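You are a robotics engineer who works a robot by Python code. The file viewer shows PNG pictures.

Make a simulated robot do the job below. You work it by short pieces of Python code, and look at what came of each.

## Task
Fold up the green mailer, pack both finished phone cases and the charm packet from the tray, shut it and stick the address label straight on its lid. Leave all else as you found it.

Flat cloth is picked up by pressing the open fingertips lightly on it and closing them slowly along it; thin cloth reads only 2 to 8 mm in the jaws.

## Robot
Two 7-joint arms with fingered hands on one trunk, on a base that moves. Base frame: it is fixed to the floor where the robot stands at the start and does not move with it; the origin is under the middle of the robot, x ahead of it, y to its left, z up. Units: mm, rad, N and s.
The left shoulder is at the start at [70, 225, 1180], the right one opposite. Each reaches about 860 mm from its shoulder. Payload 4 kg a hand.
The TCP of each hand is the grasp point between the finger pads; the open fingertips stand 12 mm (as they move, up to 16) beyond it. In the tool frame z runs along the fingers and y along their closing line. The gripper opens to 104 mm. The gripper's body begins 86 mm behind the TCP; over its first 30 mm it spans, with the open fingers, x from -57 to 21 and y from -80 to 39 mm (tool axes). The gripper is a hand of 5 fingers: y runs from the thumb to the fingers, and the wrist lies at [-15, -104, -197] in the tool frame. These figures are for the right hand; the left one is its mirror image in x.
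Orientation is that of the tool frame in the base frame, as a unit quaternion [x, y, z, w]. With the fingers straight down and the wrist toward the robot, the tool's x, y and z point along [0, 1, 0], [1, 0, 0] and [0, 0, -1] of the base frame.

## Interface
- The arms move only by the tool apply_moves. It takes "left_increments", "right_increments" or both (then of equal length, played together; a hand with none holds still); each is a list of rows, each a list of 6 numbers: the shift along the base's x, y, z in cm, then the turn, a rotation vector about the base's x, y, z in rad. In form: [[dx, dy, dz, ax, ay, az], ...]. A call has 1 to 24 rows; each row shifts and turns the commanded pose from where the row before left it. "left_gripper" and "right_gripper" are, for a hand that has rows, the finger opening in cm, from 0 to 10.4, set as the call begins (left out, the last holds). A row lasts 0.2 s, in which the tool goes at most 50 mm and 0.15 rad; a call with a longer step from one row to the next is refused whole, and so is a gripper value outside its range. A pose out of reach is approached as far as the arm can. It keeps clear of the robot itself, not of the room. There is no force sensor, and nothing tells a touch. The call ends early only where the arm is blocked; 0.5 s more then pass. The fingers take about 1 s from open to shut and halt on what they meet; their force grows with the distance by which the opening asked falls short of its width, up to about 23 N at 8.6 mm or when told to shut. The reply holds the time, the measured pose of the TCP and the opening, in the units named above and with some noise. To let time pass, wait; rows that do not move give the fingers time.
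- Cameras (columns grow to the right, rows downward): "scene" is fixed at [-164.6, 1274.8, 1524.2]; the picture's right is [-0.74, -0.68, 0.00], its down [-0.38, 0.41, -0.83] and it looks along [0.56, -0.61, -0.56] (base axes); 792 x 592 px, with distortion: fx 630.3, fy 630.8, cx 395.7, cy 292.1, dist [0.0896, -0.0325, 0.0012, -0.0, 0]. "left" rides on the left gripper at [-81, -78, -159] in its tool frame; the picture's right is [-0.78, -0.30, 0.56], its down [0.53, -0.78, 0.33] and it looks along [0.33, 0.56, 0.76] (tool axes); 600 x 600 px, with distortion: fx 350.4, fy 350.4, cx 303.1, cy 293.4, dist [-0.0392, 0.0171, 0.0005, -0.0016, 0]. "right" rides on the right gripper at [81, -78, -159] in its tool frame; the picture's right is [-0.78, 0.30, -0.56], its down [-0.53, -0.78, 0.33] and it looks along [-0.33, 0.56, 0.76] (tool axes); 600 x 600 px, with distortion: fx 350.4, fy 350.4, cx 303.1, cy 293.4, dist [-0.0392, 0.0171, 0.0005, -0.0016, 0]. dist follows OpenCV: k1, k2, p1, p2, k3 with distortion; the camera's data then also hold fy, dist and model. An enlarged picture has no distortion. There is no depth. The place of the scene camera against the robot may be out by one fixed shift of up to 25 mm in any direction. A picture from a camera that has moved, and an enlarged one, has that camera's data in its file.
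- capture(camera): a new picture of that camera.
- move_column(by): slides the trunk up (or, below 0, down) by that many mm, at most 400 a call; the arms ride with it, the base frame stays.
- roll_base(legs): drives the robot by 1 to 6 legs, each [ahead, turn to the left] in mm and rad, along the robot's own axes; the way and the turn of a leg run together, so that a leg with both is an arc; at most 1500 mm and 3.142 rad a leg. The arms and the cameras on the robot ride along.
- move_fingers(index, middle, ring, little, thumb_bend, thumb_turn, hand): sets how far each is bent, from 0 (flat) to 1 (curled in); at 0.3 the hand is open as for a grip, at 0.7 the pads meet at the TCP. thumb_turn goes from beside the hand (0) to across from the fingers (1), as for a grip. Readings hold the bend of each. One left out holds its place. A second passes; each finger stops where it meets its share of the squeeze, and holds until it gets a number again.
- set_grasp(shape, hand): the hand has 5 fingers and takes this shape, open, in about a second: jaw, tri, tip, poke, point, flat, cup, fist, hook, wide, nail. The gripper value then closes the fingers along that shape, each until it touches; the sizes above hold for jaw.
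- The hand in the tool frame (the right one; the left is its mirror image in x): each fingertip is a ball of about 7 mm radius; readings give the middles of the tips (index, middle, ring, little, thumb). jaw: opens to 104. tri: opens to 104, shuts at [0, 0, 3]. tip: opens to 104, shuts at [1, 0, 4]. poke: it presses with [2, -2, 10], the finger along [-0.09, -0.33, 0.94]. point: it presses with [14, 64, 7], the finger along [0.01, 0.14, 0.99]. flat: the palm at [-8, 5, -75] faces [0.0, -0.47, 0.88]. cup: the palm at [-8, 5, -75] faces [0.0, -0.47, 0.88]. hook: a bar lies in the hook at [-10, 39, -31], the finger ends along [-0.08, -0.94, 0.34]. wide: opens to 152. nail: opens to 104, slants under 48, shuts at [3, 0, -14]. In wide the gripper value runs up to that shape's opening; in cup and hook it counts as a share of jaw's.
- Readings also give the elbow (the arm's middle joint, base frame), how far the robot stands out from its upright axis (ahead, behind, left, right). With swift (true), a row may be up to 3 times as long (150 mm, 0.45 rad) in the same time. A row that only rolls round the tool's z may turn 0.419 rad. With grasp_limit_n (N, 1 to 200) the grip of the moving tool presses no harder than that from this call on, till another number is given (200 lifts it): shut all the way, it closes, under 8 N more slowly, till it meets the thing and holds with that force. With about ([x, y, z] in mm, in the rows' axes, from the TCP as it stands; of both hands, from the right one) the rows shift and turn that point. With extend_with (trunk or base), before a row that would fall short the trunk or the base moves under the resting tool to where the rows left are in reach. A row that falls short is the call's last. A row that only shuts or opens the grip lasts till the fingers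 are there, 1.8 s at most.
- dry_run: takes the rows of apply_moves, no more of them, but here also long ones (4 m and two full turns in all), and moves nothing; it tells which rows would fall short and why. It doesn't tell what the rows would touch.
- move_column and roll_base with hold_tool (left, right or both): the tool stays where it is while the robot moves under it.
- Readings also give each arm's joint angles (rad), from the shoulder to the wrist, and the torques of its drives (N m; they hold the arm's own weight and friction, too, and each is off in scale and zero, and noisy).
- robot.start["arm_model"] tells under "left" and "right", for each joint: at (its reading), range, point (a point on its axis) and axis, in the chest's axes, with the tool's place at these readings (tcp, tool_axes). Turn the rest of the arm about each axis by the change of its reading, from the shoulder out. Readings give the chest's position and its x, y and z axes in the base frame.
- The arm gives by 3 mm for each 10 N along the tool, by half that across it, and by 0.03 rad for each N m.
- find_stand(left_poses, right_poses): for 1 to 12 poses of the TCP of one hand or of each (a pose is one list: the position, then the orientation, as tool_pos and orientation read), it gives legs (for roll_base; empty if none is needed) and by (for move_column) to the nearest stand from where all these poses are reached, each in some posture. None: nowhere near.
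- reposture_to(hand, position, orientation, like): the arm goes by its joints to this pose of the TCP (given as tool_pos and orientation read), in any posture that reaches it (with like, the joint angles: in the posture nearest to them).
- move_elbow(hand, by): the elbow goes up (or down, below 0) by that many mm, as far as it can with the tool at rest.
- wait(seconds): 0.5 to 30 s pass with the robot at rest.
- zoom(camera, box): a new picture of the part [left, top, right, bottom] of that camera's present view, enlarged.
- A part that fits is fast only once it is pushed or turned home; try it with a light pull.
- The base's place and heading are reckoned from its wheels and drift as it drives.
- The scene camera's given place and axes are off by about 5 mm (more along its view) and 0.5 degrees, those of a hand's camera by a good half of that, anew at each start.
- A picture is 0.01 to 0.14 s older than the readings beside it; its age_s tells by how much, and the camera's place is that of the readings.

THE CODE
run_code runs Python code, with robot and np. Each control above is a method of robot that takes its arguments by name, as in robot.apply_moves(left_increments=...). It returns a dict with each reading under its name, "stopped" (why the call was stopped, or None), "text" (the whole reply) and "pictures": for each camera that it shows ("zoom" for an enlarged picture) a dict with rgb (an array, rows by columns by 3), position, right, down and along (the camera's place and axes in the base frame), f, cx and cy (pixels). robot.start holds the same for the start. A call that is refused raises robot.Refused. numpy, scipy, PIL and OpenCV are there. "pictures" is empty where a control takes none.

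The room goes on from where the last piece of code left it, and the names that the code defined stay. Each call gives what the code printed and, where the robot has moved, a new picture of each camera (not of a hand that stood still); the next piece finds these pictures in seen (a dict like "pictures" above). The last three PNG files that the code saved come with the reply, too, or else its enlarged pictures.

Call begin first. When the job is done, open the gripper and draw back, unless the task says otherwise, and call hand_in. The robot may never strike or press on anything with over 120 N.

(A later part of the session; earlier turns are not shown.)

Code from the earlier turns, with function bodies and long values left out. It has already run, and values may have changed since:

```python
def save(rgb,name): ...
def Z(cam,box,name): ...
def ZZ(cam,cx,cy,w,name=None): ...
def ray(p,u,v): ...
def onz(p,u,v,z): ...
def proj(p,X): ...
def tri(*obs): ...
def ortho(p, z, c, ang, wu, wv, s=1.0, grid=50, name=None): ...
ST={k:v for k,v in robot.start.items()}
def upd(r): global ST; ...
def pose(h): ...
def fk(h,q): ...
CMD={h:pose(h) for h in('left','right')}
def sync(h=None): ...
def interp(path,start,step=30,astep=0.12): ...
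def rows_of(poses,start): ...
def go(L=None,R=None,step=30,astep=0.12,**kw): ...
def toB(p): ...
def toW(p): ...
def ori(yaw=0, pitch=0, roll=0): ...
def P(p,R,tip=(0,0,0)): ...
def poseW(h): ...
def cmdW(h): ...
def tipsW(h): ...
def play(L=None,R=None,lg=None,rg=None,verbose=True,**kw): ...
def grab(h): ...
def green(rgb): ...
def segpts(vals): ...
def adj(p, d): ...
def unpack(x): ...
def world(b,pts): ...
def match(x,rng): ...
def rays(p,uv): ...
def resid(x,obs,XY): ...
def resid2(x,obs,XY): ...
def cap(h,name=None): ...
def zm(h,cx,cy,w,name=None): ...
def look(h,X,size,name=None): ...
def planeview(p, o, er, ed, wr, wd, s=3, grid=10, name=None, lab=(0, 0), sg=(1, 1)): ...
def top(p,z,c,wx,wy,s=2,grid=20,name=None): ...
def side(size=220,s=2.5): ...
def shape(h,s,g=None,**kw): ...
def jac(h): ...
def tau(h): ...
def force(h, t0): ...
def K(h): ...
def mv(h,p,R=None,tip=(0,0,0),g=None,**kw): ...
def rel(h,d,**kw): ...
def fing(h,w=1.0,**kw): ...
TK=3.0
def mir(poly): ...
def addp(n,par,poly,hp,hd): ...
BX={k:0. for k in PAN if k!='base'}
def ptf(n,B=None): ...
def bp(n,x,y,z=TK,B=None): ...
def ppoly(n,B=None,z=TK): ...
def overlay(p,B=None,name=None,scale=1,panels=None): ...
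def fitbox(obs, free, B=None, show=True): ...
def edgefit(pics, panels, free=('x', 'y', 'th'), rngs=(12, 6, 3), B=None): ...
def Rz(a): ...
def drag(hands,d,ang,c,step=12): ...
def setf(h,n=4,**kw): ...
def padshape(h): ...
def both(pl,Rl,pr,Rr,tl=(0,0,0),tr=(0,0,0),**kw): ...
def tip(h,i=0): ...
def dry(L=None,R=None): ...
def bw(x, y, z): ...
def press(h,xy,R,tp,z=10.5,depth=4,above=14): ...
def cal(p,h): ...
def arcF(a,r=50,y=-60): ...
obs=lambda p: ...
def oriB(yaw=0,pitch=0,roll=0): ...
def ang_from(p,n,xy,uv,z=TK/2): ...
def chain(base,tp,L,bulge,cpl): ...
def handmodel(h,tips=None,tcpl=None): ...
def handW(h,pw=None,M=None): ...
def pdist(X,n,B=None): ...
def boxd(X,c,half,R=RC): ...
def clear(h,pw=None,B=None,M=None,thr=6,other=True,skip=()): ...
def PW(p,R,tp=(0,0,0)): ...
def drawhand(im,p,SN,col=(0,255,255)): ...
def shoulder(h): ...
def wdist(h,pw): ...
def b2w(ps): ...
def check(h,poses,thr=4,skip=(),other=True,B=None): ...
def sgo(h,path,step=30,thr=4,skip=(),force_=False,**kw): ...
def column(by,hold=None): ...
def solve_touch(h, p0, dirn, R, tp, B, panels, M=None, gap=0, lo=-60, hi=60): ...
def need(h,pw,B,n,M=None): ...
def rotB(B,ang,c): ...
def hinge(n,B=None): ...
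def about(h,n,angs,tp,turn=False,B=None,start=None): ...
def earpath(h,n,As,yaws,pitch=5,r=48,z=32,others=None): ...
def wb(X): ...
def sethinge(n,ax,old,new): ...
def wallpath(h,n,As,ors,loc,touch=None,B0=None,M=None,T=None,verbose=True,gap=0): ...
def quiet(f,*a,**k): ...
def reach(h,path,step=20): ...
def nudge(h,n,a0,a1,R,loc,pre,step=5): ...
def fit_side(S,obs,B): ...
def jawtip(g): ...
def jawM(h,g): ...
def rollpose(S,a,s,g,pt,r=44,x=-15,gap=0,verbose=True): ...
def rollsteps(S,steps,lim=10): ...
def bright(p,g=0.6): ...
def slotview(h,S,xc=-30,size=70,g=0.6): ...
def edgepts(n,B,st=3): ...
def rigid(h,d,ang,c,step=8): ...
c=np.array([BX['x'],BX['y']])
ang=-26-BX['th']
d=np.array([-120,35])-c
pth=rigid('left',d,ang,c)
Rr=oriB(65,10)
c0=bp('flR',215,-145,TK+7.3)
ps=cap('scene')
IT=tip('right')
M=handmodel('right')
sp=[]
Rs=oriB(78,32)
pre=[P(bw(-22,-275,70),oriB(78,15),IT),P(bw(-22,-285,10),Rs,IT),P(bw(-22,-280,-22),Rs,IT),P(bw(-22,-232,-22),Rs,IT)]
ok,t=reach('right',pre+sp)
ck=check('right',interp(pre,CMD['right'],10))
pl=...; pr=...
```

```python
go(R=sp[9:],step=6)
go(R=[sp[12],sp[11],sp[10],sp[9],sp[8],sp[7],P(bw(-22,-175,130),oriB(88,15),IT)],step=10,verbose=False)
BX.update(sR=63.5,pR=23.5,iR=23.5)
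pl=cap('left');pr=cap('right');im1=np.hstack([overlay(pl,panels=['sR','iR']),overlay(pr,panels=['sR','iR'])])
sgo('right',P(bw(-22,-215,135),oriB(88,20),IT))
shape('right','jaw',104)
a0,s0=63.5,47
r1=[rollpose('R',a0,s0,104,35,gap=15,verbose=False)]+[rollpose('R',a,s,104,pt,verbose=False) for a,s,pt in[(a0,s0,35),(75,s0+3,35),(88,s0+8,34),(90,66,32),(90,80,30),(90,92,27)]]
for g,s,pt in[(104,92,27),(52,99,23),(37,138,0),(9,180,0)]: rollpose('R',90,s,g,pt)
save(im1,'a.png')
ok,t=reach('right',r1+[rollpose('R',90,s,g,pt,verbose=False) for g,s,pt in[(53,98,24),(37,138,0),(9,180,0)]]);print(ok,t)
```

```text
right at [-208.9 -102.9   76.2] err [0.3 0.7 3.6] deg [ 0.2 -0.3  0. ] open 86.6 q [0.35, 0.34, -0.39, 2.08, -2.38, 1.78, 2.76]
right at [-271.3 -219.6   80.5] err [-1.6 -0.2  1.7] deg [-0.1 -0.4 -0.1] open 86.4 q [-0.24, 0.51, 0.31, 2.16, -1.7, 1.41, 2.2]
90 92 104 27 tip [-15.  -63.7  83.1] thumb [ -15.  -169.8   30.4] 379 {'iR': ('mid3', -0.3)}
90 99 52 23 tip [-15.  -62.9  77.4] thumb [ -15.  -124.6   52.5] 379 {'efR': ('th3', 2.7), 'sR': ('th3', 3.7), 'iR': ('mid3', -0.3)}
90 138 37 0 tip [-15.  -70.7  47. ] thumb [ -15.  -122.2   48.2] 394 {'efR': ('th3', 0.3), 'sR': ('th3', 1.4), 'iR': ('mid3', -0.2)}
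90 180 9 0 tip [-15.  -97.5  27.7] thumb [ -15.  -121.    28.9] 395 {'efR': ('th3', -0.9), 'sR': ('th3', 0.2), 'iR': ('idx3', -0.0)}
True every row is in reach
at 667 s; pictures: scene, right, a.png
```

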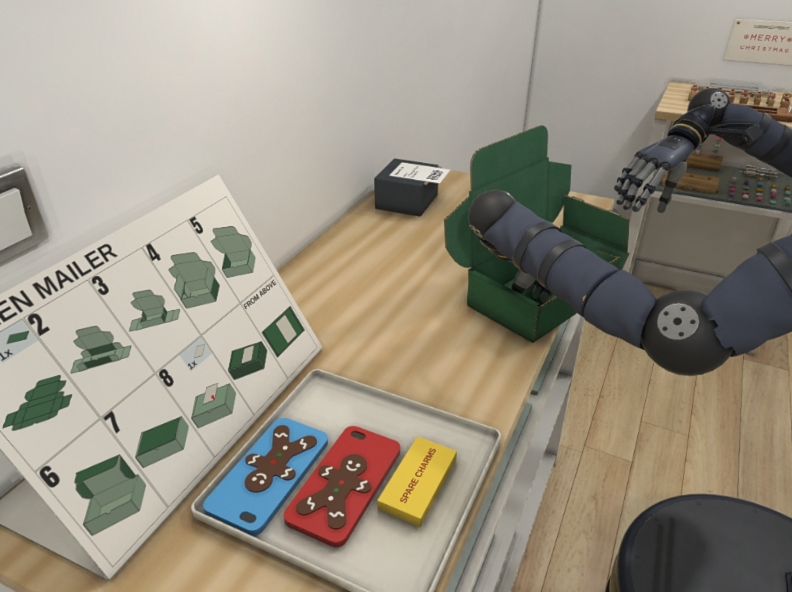

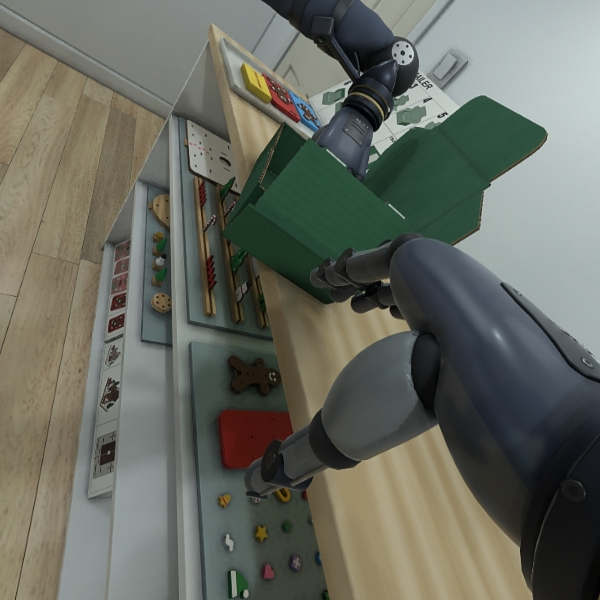

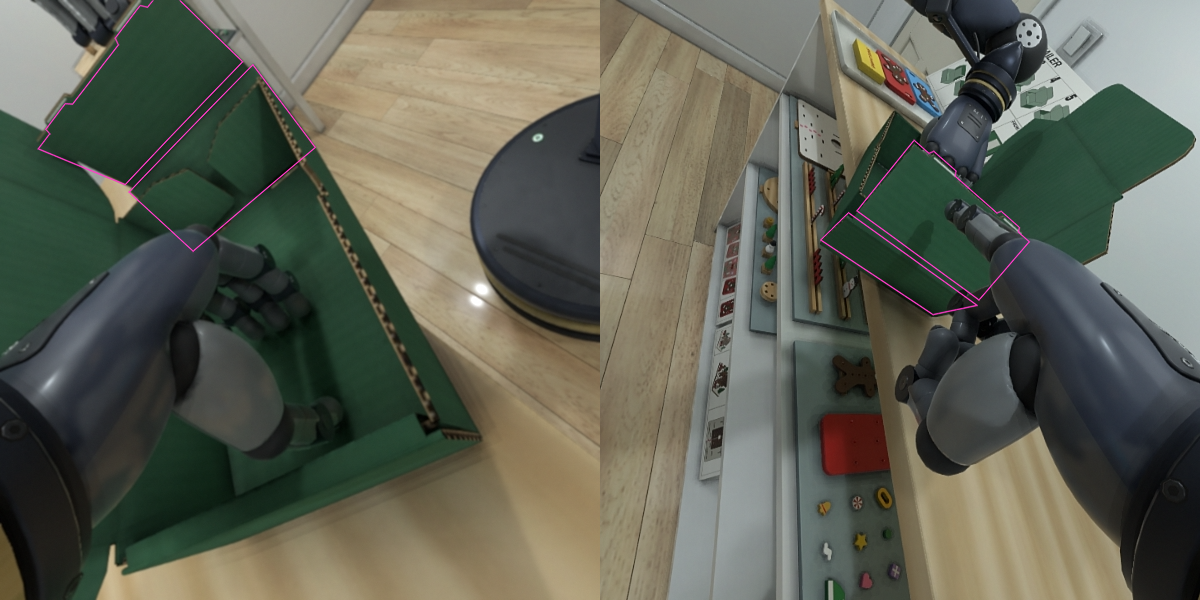

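```python
sgo('right',r1[0],step=20)
go(R=r1[1:],step=8)
def rollsteps(S,steps,lim=10):
    h='left' if S=='L' else 'right'
    for g,s,pt,r in steps:
        ps_=interp([rollpose(S,90,s,g,pt,r=r,verbose=False)],CMD[h],4)
        play(**{K(h):ps_+[ps_[-1]],('lg' if S=='L' else 'rg'):g},grasp_limit_n=lim,verbose=False)
        print(g,s,ST[h+'_opening'],wb(tipsW(h)[1]),wb(tipsW(h)[4]))
rollsteps('R',[(88,93,26,44),(72,95,25,44),(60,97,24,44),(52,99,23,44),(49,112,15,45),(47,125,7,48),(43,138,0,51),(35,149,0,52)])
BX.update(sR=90,pR=75,iR=75)
save(np.hstack([slotview('left','R',size=100)[1],bright(look('right',bw(-66,-108,68),45))]),'a.png')
```

```text
right at [-229.1 -132.6   92.4] err [-1.7  0.3  3.3] deg [ 0.2 -0.3  0.1] open 98.4 q [-0.14, 0.32, 0.15, 2.08, -1.68, 1.29, 2.1]
right at [-190.9  -59.3   61.7] err [-2.3  0.1  2.1] deg [ 0.2 -0.4  0.1] open 99.1 q [0.02, 0.24, -0.11, 2.01, -2.02, 1.24, 2.26]
88 93 88.7 [ -6.3 -62.9  87.1] [ -16.5 -156.6   41.8]
72 95 60.8 [ -6.1 -65.4  83.1] [ -16.5 -132.6   51.8]
60 97 60.7 [ -5.1 -62.4  82.3] [ -15.2 -130.5   52.8]
52 99 47.7 [ -5.7 -66.4  79.8] [ -16.1 -122.3   55.2]
49 112 48.4 [ -6.4 -62.8  68.9] [ -16.3 -123.9   52.5]
47 125 47.7 [ -4.6 -62.   56.8] [ -15.4 -124.6   48.3]
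43 138 39.8 [ -6.3 -68.2  45.3] [ -16.6 -123.5   46.8]
35 149 32.4 [ -5.9 -75.3  35.8] [ -16.9 -123.    36.7]
at 680 s; pictures: scene, right, a.png
```

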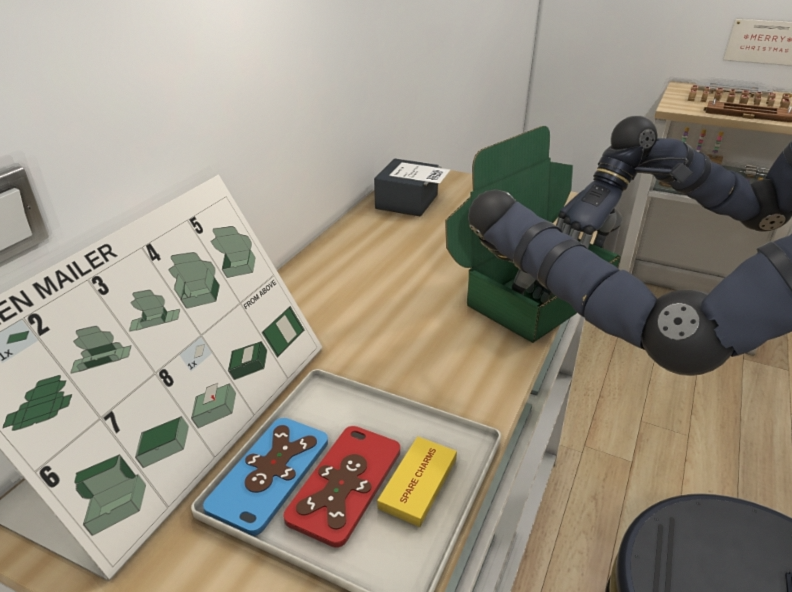

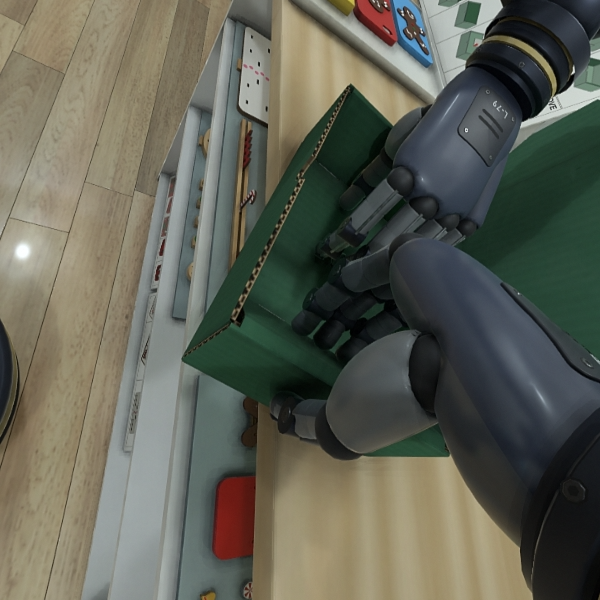

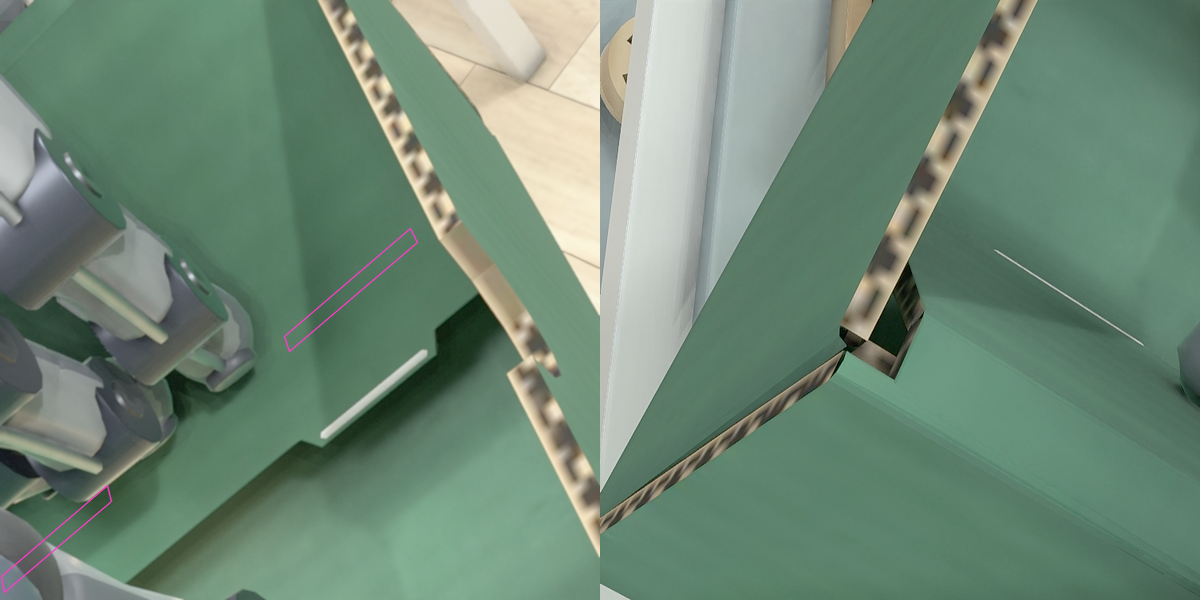

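```python
rollsteps('R',[(29,157,0,55)])
ims=[slotview('left','R',size=80)[1]]
for g,z,pt in[(20,24,3),(8,22,7),(0,21,9)]:
    ps_=interp([P(bw(-15,-121.3,z),oriB(90,pt),[0,-max(g,9)/2-7.5,2.5])],CMD['right'],2,0.04)
    play(R=ps_+[ps_[-1]]*3,rg=g,grasp_limit_n=20,verbose=False)
    print(g,ST['right_opening'],wb(tipsW('right')[1]),wb(tipsW('right')[4]),wb(poseW('right')[0])-wb(cmdW('right')[0]))
    if g<20: ims.append(slotview('left','R',size=80)[1])
save(np.hstack(ims),'a.png')
```

```text
29 157 30.0 [ -5.4 -80.5  31.3] [ -17.  -122.6   31. ]
20 24.1 [ -6.2 -86.5  27.2] [ -17.3 -121.2   26.6] [-2.   0.1  2.2]
8 19.6 [ -5.3 -91.   28.8] [ -16.  -121.5   26. ] [-1.1  1.2  4.1]
0 19.2 [ -6.3 -91.7  30. ] [ -16.3 -121.    27.9] [-1.6  1.5  4.9]
at 686 s; pictures: scene, right, a.png
```

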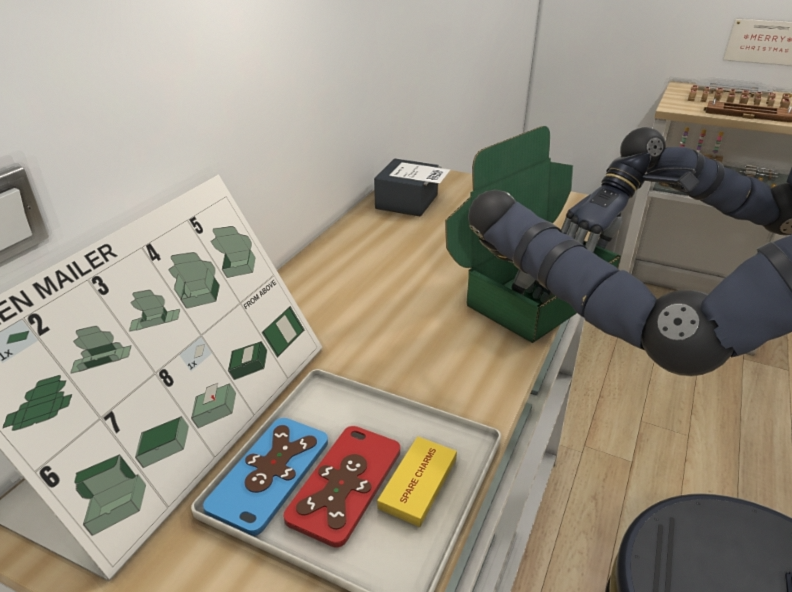

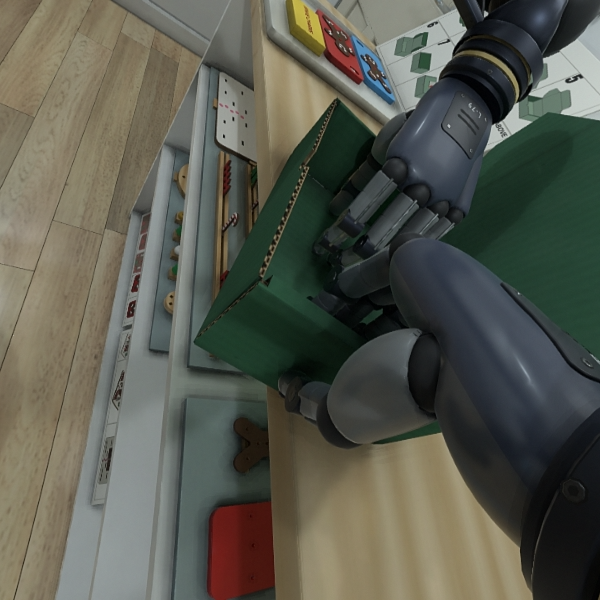

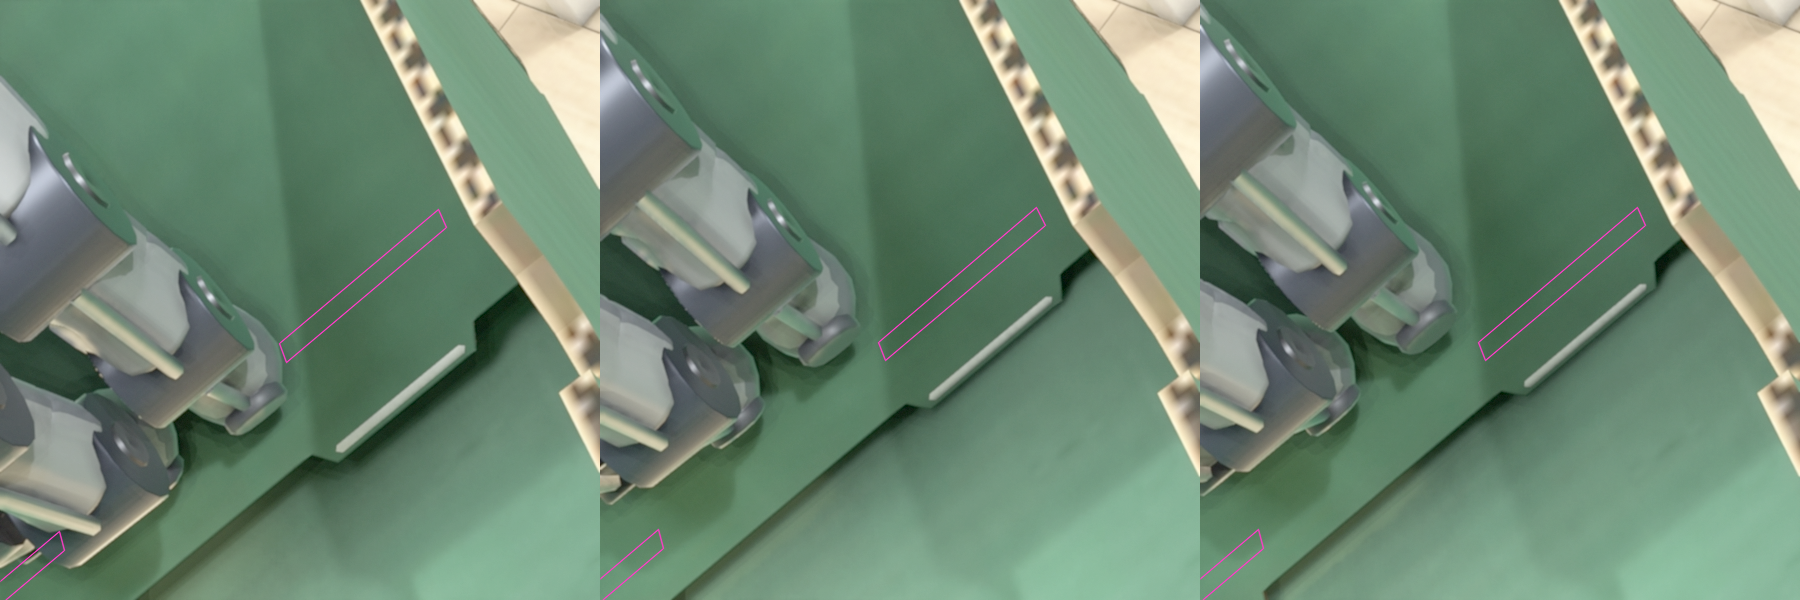

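```python
th=tipsW('right')[4];TT=tip('right',4);ims=[]
for pt in(9,15,20):
    mv('right',th+[0,0,-0.5],oriB(90,pt),TT,step=2,astep=0.04,verbose=False);play(R=[CMD['right']]*3,verbose=False)
    print(pt,wb(poseW('right')[0])-wb(cmdW('right')[0]),ST['right_opening'],wb(tipsW('right')[1]),wb(tipsW('right')[4]))
    ims.append(slotview('left','R',size=80)[1])
save(np.hstack(ims),'a.png')
```

```text
9 [-1.7 -1.3  0.9] 16.4 [ -8.1 -96.4  30.4] [ -18.1 -122.3   26.9]
15 [-1.7 -1.4  0. ] 15.3 [ -7.3 -98.2  32.6] [ -18.2 -121.1   25.6]
20 [-1.9 -3.  -0.7] 10.5 [  -7.4 -101.4   32.3] [ -19.  -122.6   25.4]
at 692 s; pictures: scene, right, a.png
```

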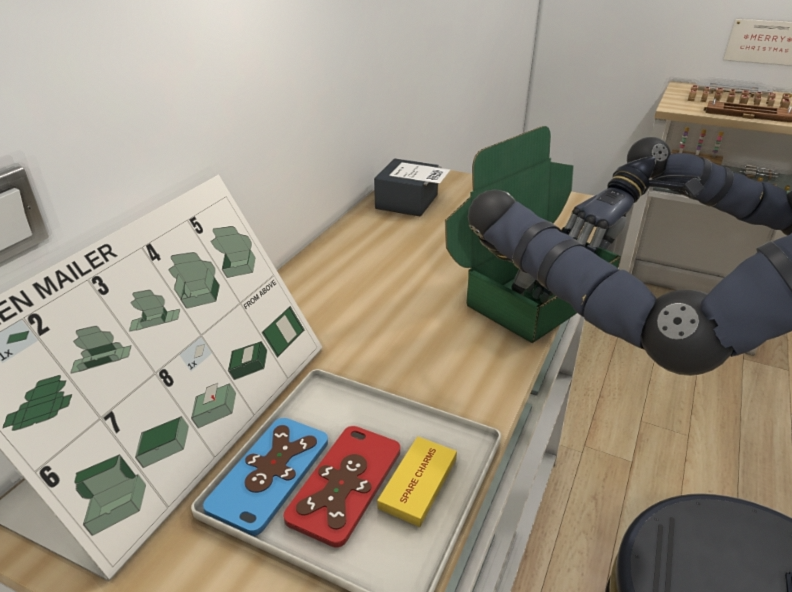

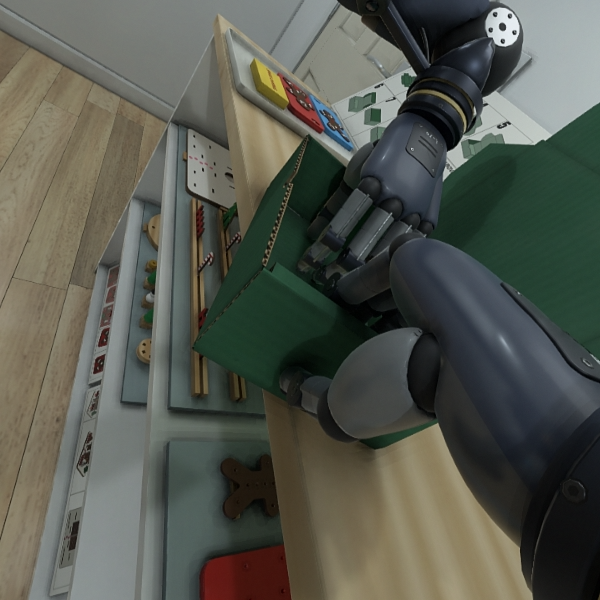

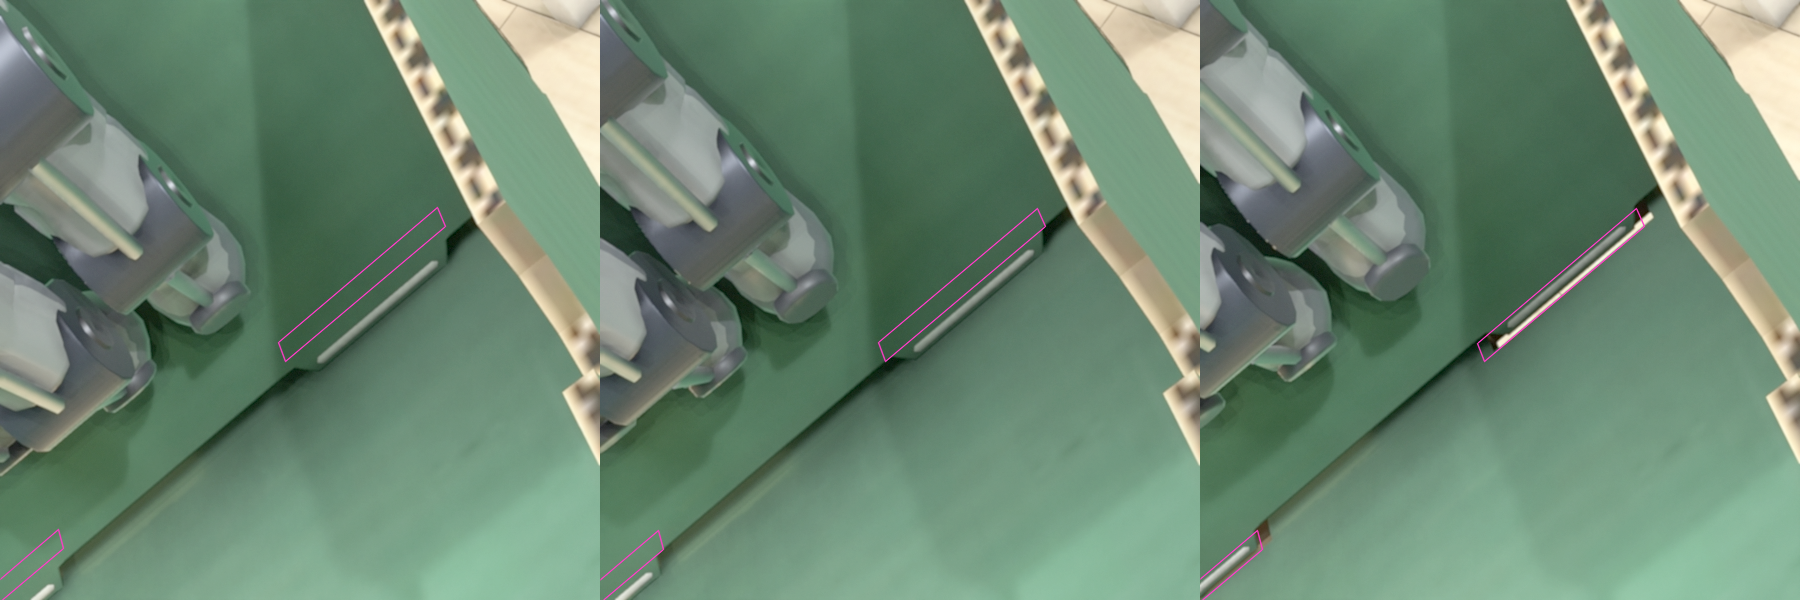

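```python
th=tipsW('right')[4];TT=tip('right',4)
mv('right',th+[0,0,-1],oriB(90,4),TT,step=2,astep=0.04)
play(R=[CMD['right']]*4,rg=45,verbose=False);upd(robot.wait(seconds=1))
rel('right',[0,0,85],step=15)
BX.update(sR=90,pR=90,iR=90)
im1=slotview('left','R',xc=-5,size=130)[1]
rel('left',[0,0,20],step=8,verbose=False);rel('left',[0,0,80],step=20)
im2=slotview('right','L',xc=-5,size=130)[1]
save(np.hstack([im1,im2]),'a.png')
```

```text
right at [-188.9  -52.    30.6] err [-0.7 -0.4  3.3] deg [-0.  -0.6  0.4] open 8.5 q [0.21, 0.25, -0.36, 1.97, -2.38, 1.46, 2.56]
right at [-189.1  -51.8  114.7] err [-0.9 -0.2  2.4] deg [-0.1 -0.4  0.4] open 45.0 q [0.36, 0.23, -0.33, 2.09, -2.33, 1.68, 2.72]
left at [-108.9   81.1  107.2] err [ 0.5 -0.6  2.7] deg [ 0.1 -0.   0.1] open 51.4 q [0.9, 0.38, -0.76, 1.41, 1.47, -1.69, -1.2]
at 701 s; pictures: scene, right, left, a.png
```

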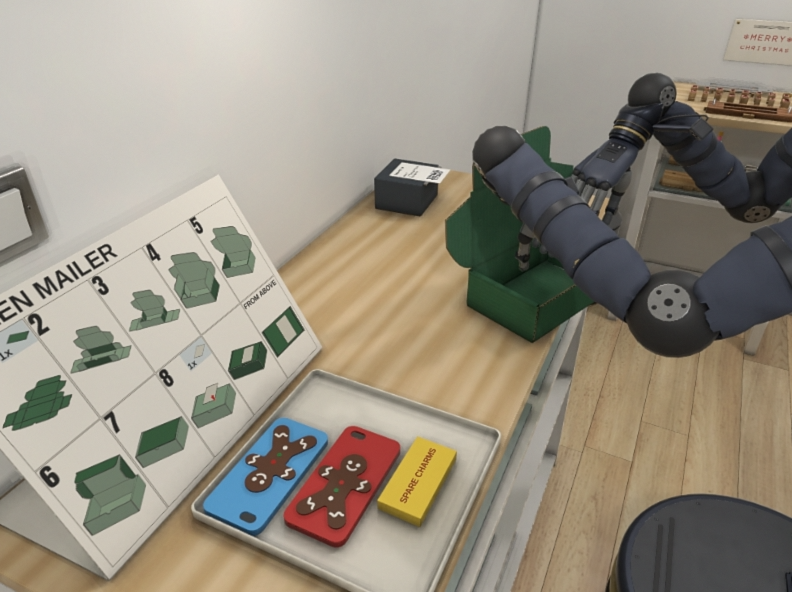

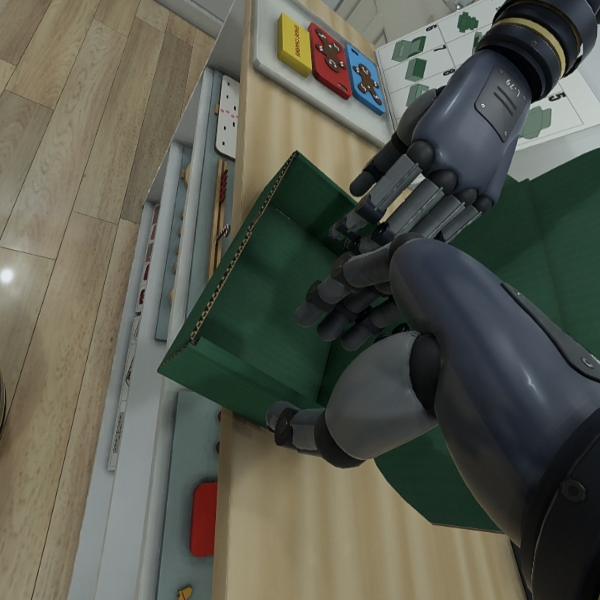

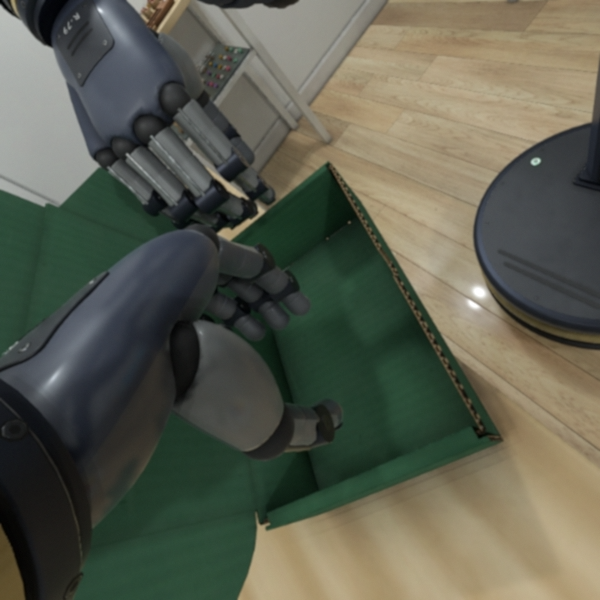

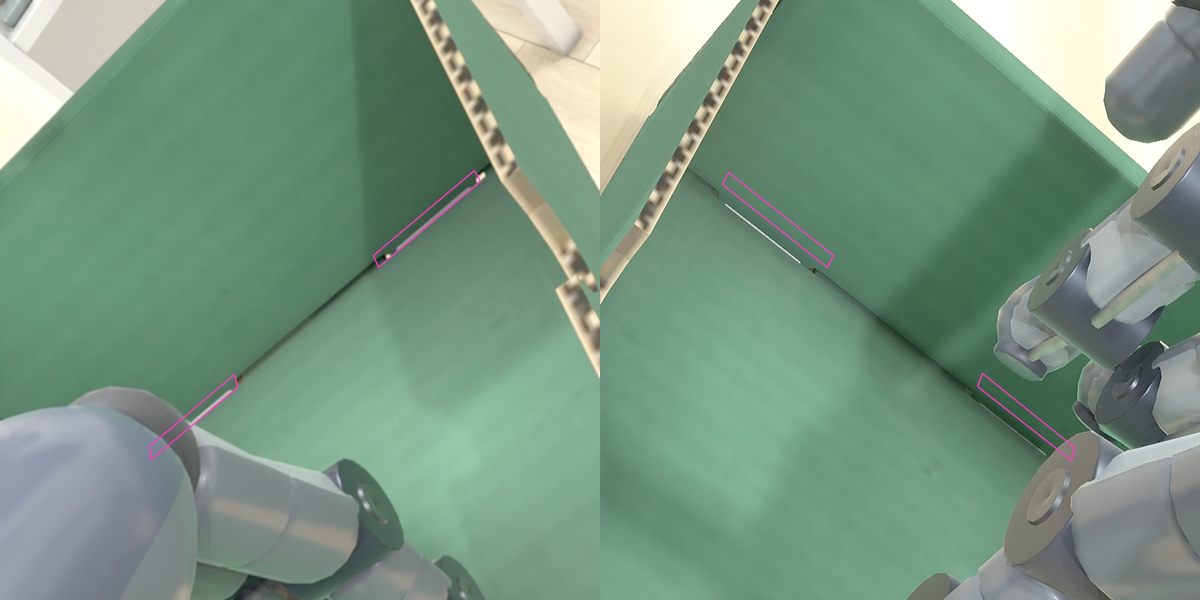

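```python
print(BX)
p=cap('scene'); save(p['rgb'],'s.png')
```

```text
{'front': 90, 'back': 82.37393758037548, 'lid': 2, 'tuck': 0.0, 'ebL': 88, 'efL': 89, 'flL': 0.0, 'sL': 90, 'pL': 90, 'iL': 90, 'ebR': 87, 'efR': 86, 'flR': 10, 'sR': 90, 'pR': 90, 'iR': 90, 'x': -120.14314786879639, 'y': 37.80914613460378, 'th': -27.8739257151913, 'z': 0.5, 'rx': 0.0, 'ry': 0.0}
at 701 s; pictures: s.png
```

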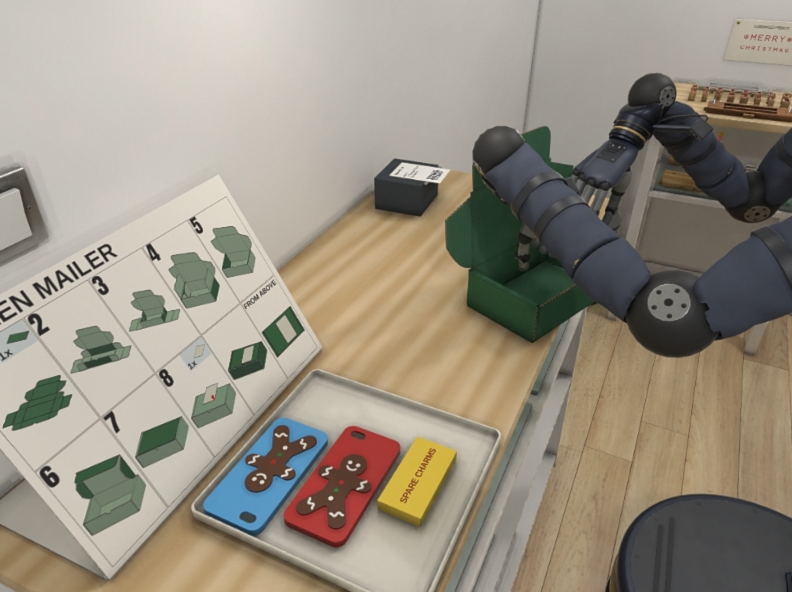

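```python
pl=cap('left');pr=cap('right')
overlay(pl,name='a.png');overlay(pr,name='b.png')
zm('scene',530,240,260,'c.png')
```

```text
at 701 s; pictures: a.png, b.png, c.png
```

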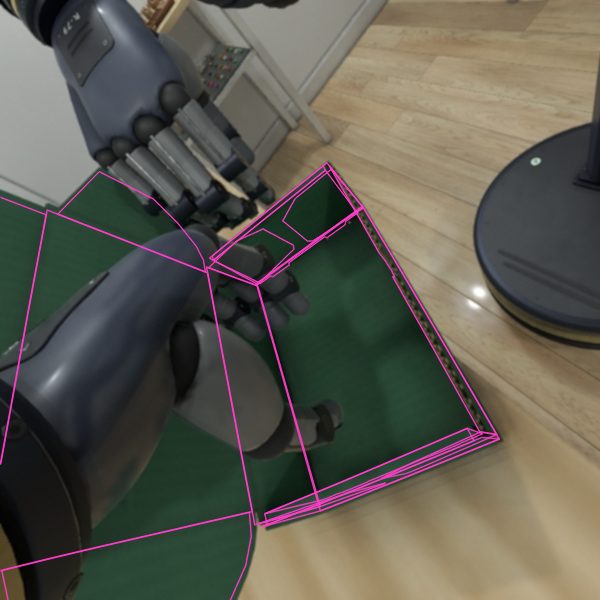

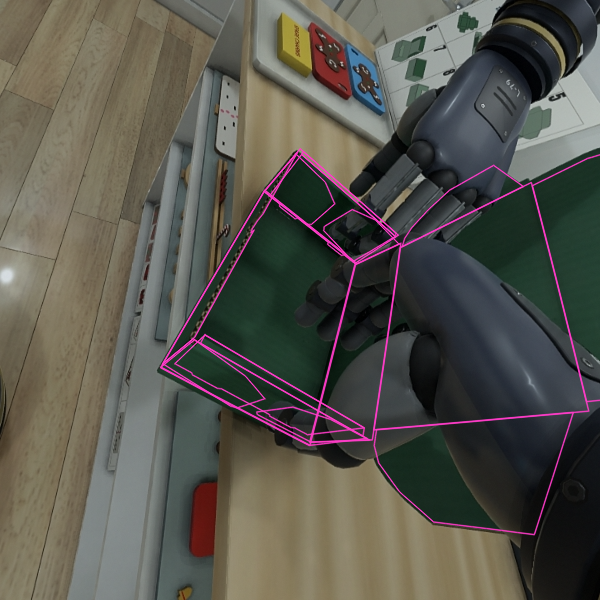

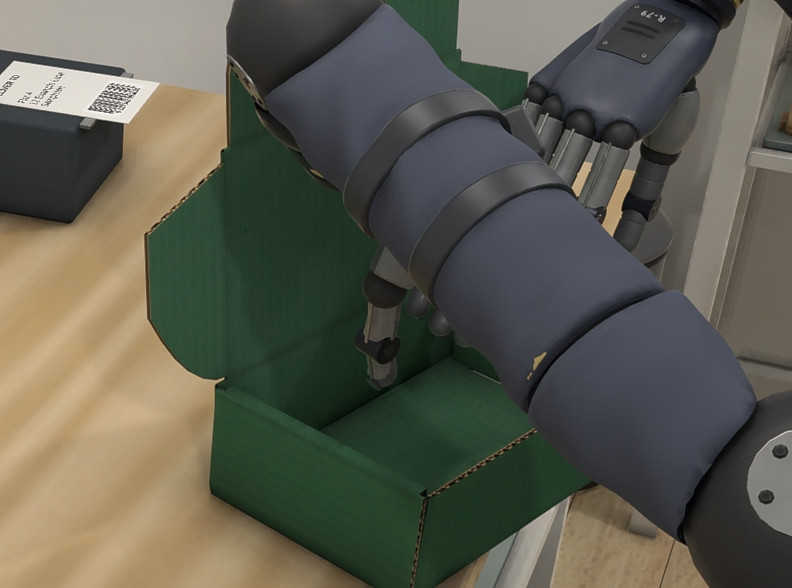

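```python
print(poseW('right')[0],poseW('left')[0])
sgo('right',[P([-200,-110,170],oriB(90,4)),P([-200,-190,220],oriB(80,10))])
for pth in ([P([-180,-230,250],ori(0,20))],):
    print(reach('right',pth))
R=oriB(-90,0);M=jawM('left',45)
for x in (-25,-15,0):
    print(x,clear('left',PW(bw(x,108.9,52),R),M=M))
```

```text
[-188.9  -51.7  112.2] [-108.9   81.1  107.2]
right at [-201.7 -188.9  222.1] err [-1.7  1.1  2.1] deg [-0.1 -0.1  0.4] open 45.0 q [0.41, 0.54, 0.07, 2.23, -1.9, 1.77, 2.87]
(False, 'right hand would fall short: row 8 (row 8: joint 4, 7 at its end (1 is at the shoulder); short by 6.0 mm and 0.122 rad; the last pose is in reach with the trunk moved by ')
-25 {}
-15 {}
0 {}
at 703 s; pictures: scene, right
```

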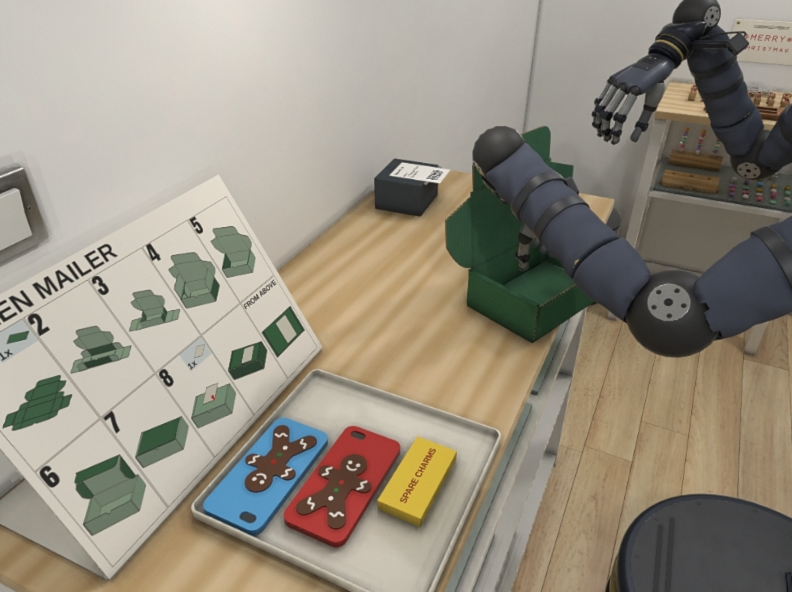

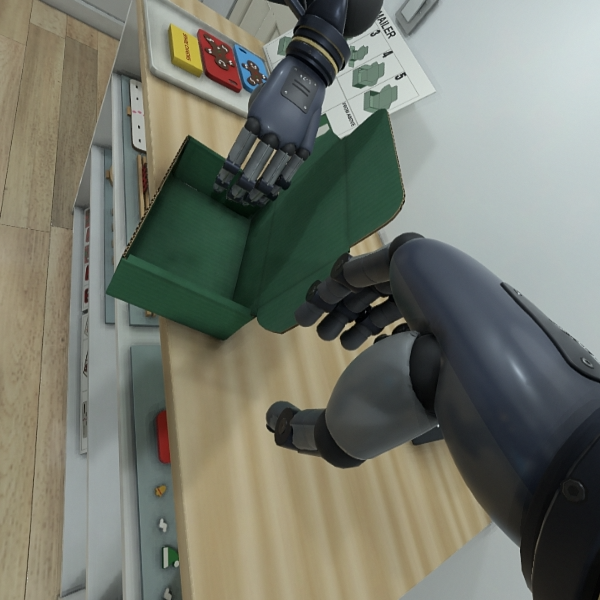

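```python
R=oriB(-90,0)
sgo('left',[P(bw(-12,108.9,112),R),P(bw(-12,108.9,50),R)],step=20)
play(L=[CMD['left']]*3,lg=20,verbose=False)
play(L=[CMD['left']]*6,lg=0,grasp_limit_n=18)
p=cap('right');overlay(p,name='a.png')
c=np.array([BX['x'],BX['y']]);d=np.array([-30,50])-c;ang=-4-BX['th']
path=rigid('left',d,ang,c);print(len(path),reach('left',path))
```

```text
left at [-79.2 140.3  51.5] err [0.6 0.6 1.5] deg [ 0.  0. -0.] open 51.4 q [0.88, 0.42, -0.75, 1.2, 1.46, -1.68, -1.46]
left at [-78.3 140.3  51.6] err [1.5 0.6 1.6] deg [ 0.   0.  -0.1] open 2.9 q [0.88, 0.42, -0.75, 1.2, 1.46, -1.68, -1.46]
12 (True, 'every row is in reach')
at 709 s; pictures: scene, left, a.png
```

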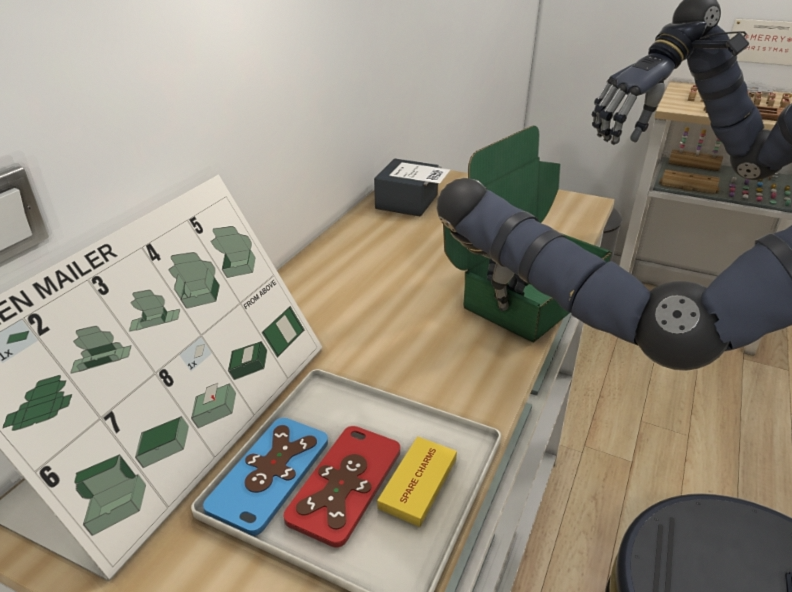

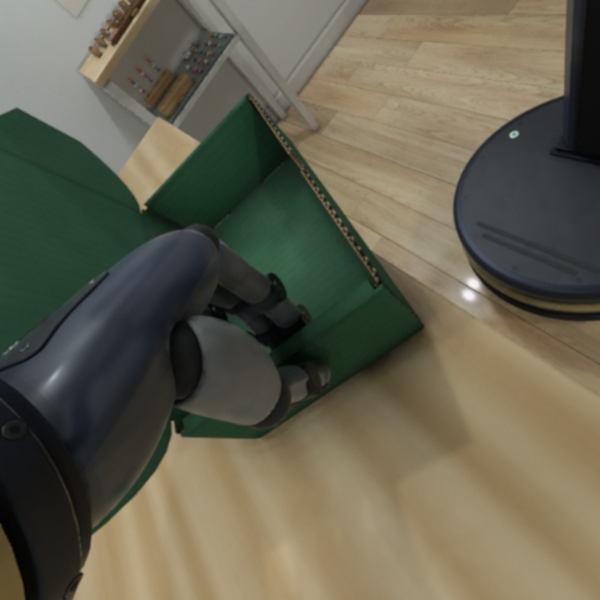

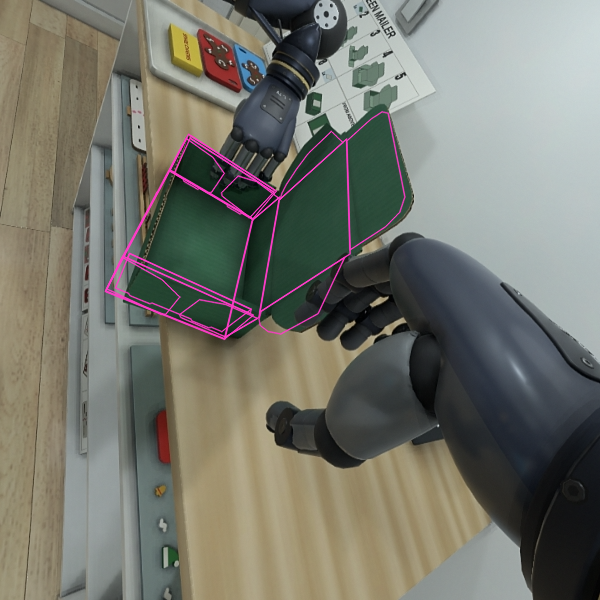

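```python
BX.update(rotB(BX,5,bw(-12,108.9,0)))
c=np.array([BX['x'],BX['y']]);d=np.array([-30,50])-c;ang=-4-BX['th']
path=rigid('left',d,ang,c)
play(L=path)
BX.update(x=-30,y=50,th=-4)
p=cap('right');overlay(p,name='a.png');overlay(cap('scene'),name='b.png')
```

```text
left at [-34.  159.7  52. ] err [0.4 0.3 2. ] deg [ 0.1 -0.  -0.2] open 3.2 q [0.89, 0.44, -0.69, 1.12, 1.4, -1.54, -1.29]
at 711 s; pictures: scene, left, a.png, b.png
```

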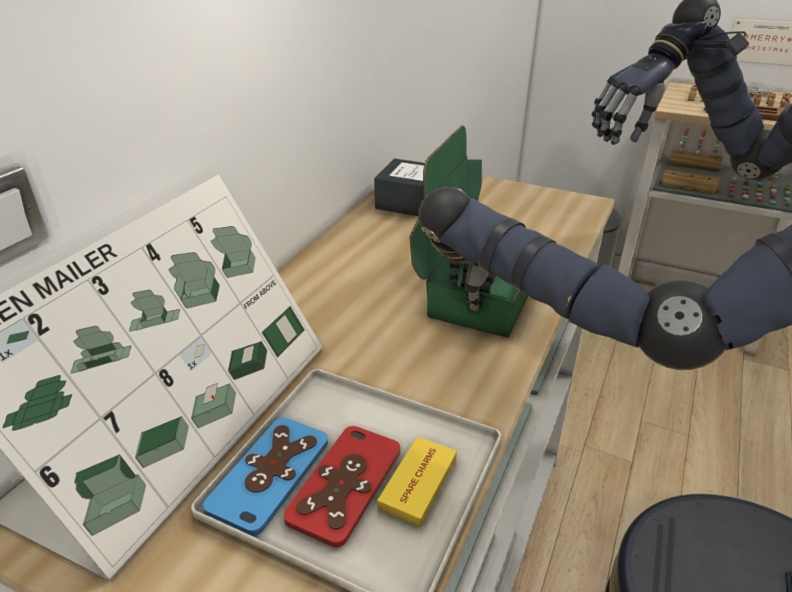

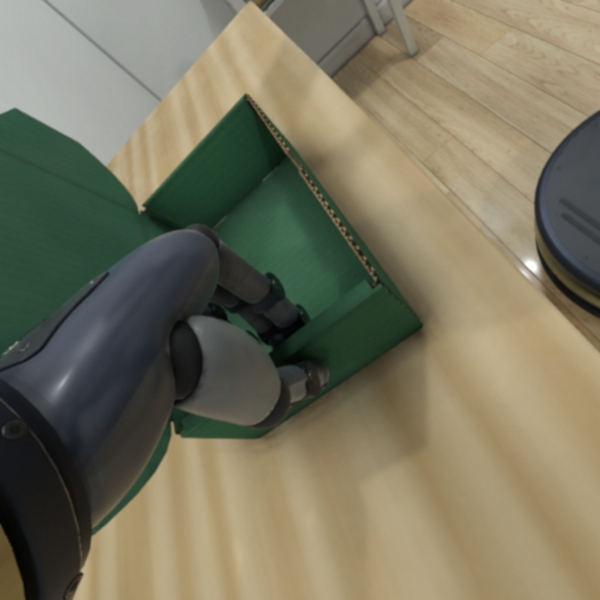

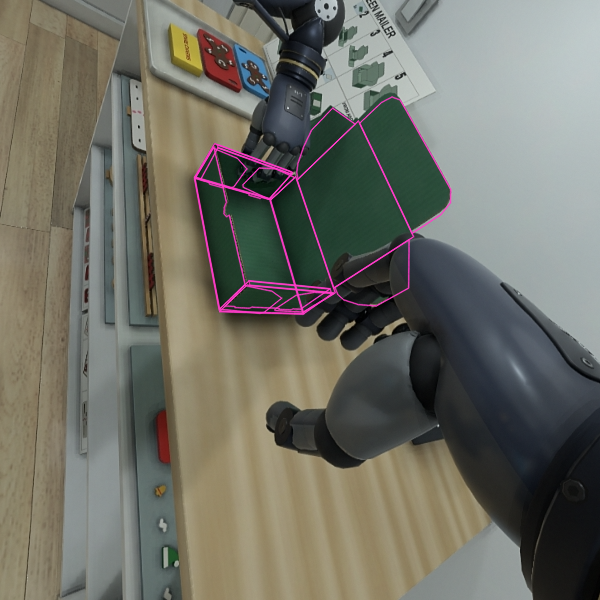

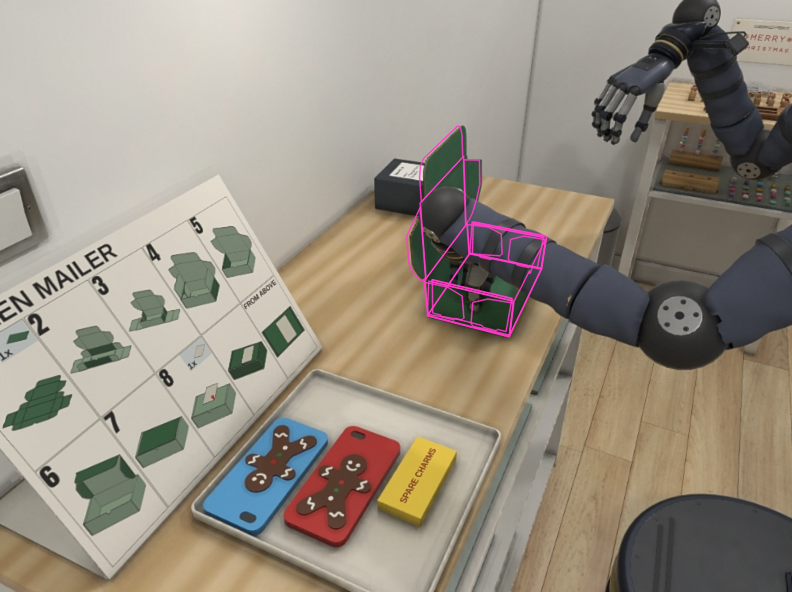

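```python
play(L=[CMD['left']]*5,lg=45,verbose=False)
rel('left',[0,0,75],step=20,verbose=False)
sgo('left',[P([-70,220,170],ori(-60,0)),P([-70,330,170],ori(-20,0)),P([-60,400,150],ori(0,10))])
play(L=[CMD['left']]*5,lg=104,verbose=False)
pl=cap('left');ps=cap('scene');pr=cap('right')
edgefit([ps,pr],['sL','sR','front','base'])
overlay(pr,name='a.png')
look('scene',[30,490,10],330,'b.png')
for z in (400,300):pass
print(reach('left',[P([100,490,100],ori(-4,0)),P([100,490,8],ori(-4,0))]))
```

```text
left at [-58.3 400.1 151.1] err [1.7 0.1 1.1] deg [ 0.1 -0.1  0.1] open 44.5 q [0.24, 1.06, -0.15, 1.96, 0.76, -1.13, 0.52]
{'x': -28.9, 'y': 51.7, 'th': -3.7} n 61 rms 0.21
(True, 'every row is in reach')
at 725 s; pictures: scene, left, a.png, b.png
```

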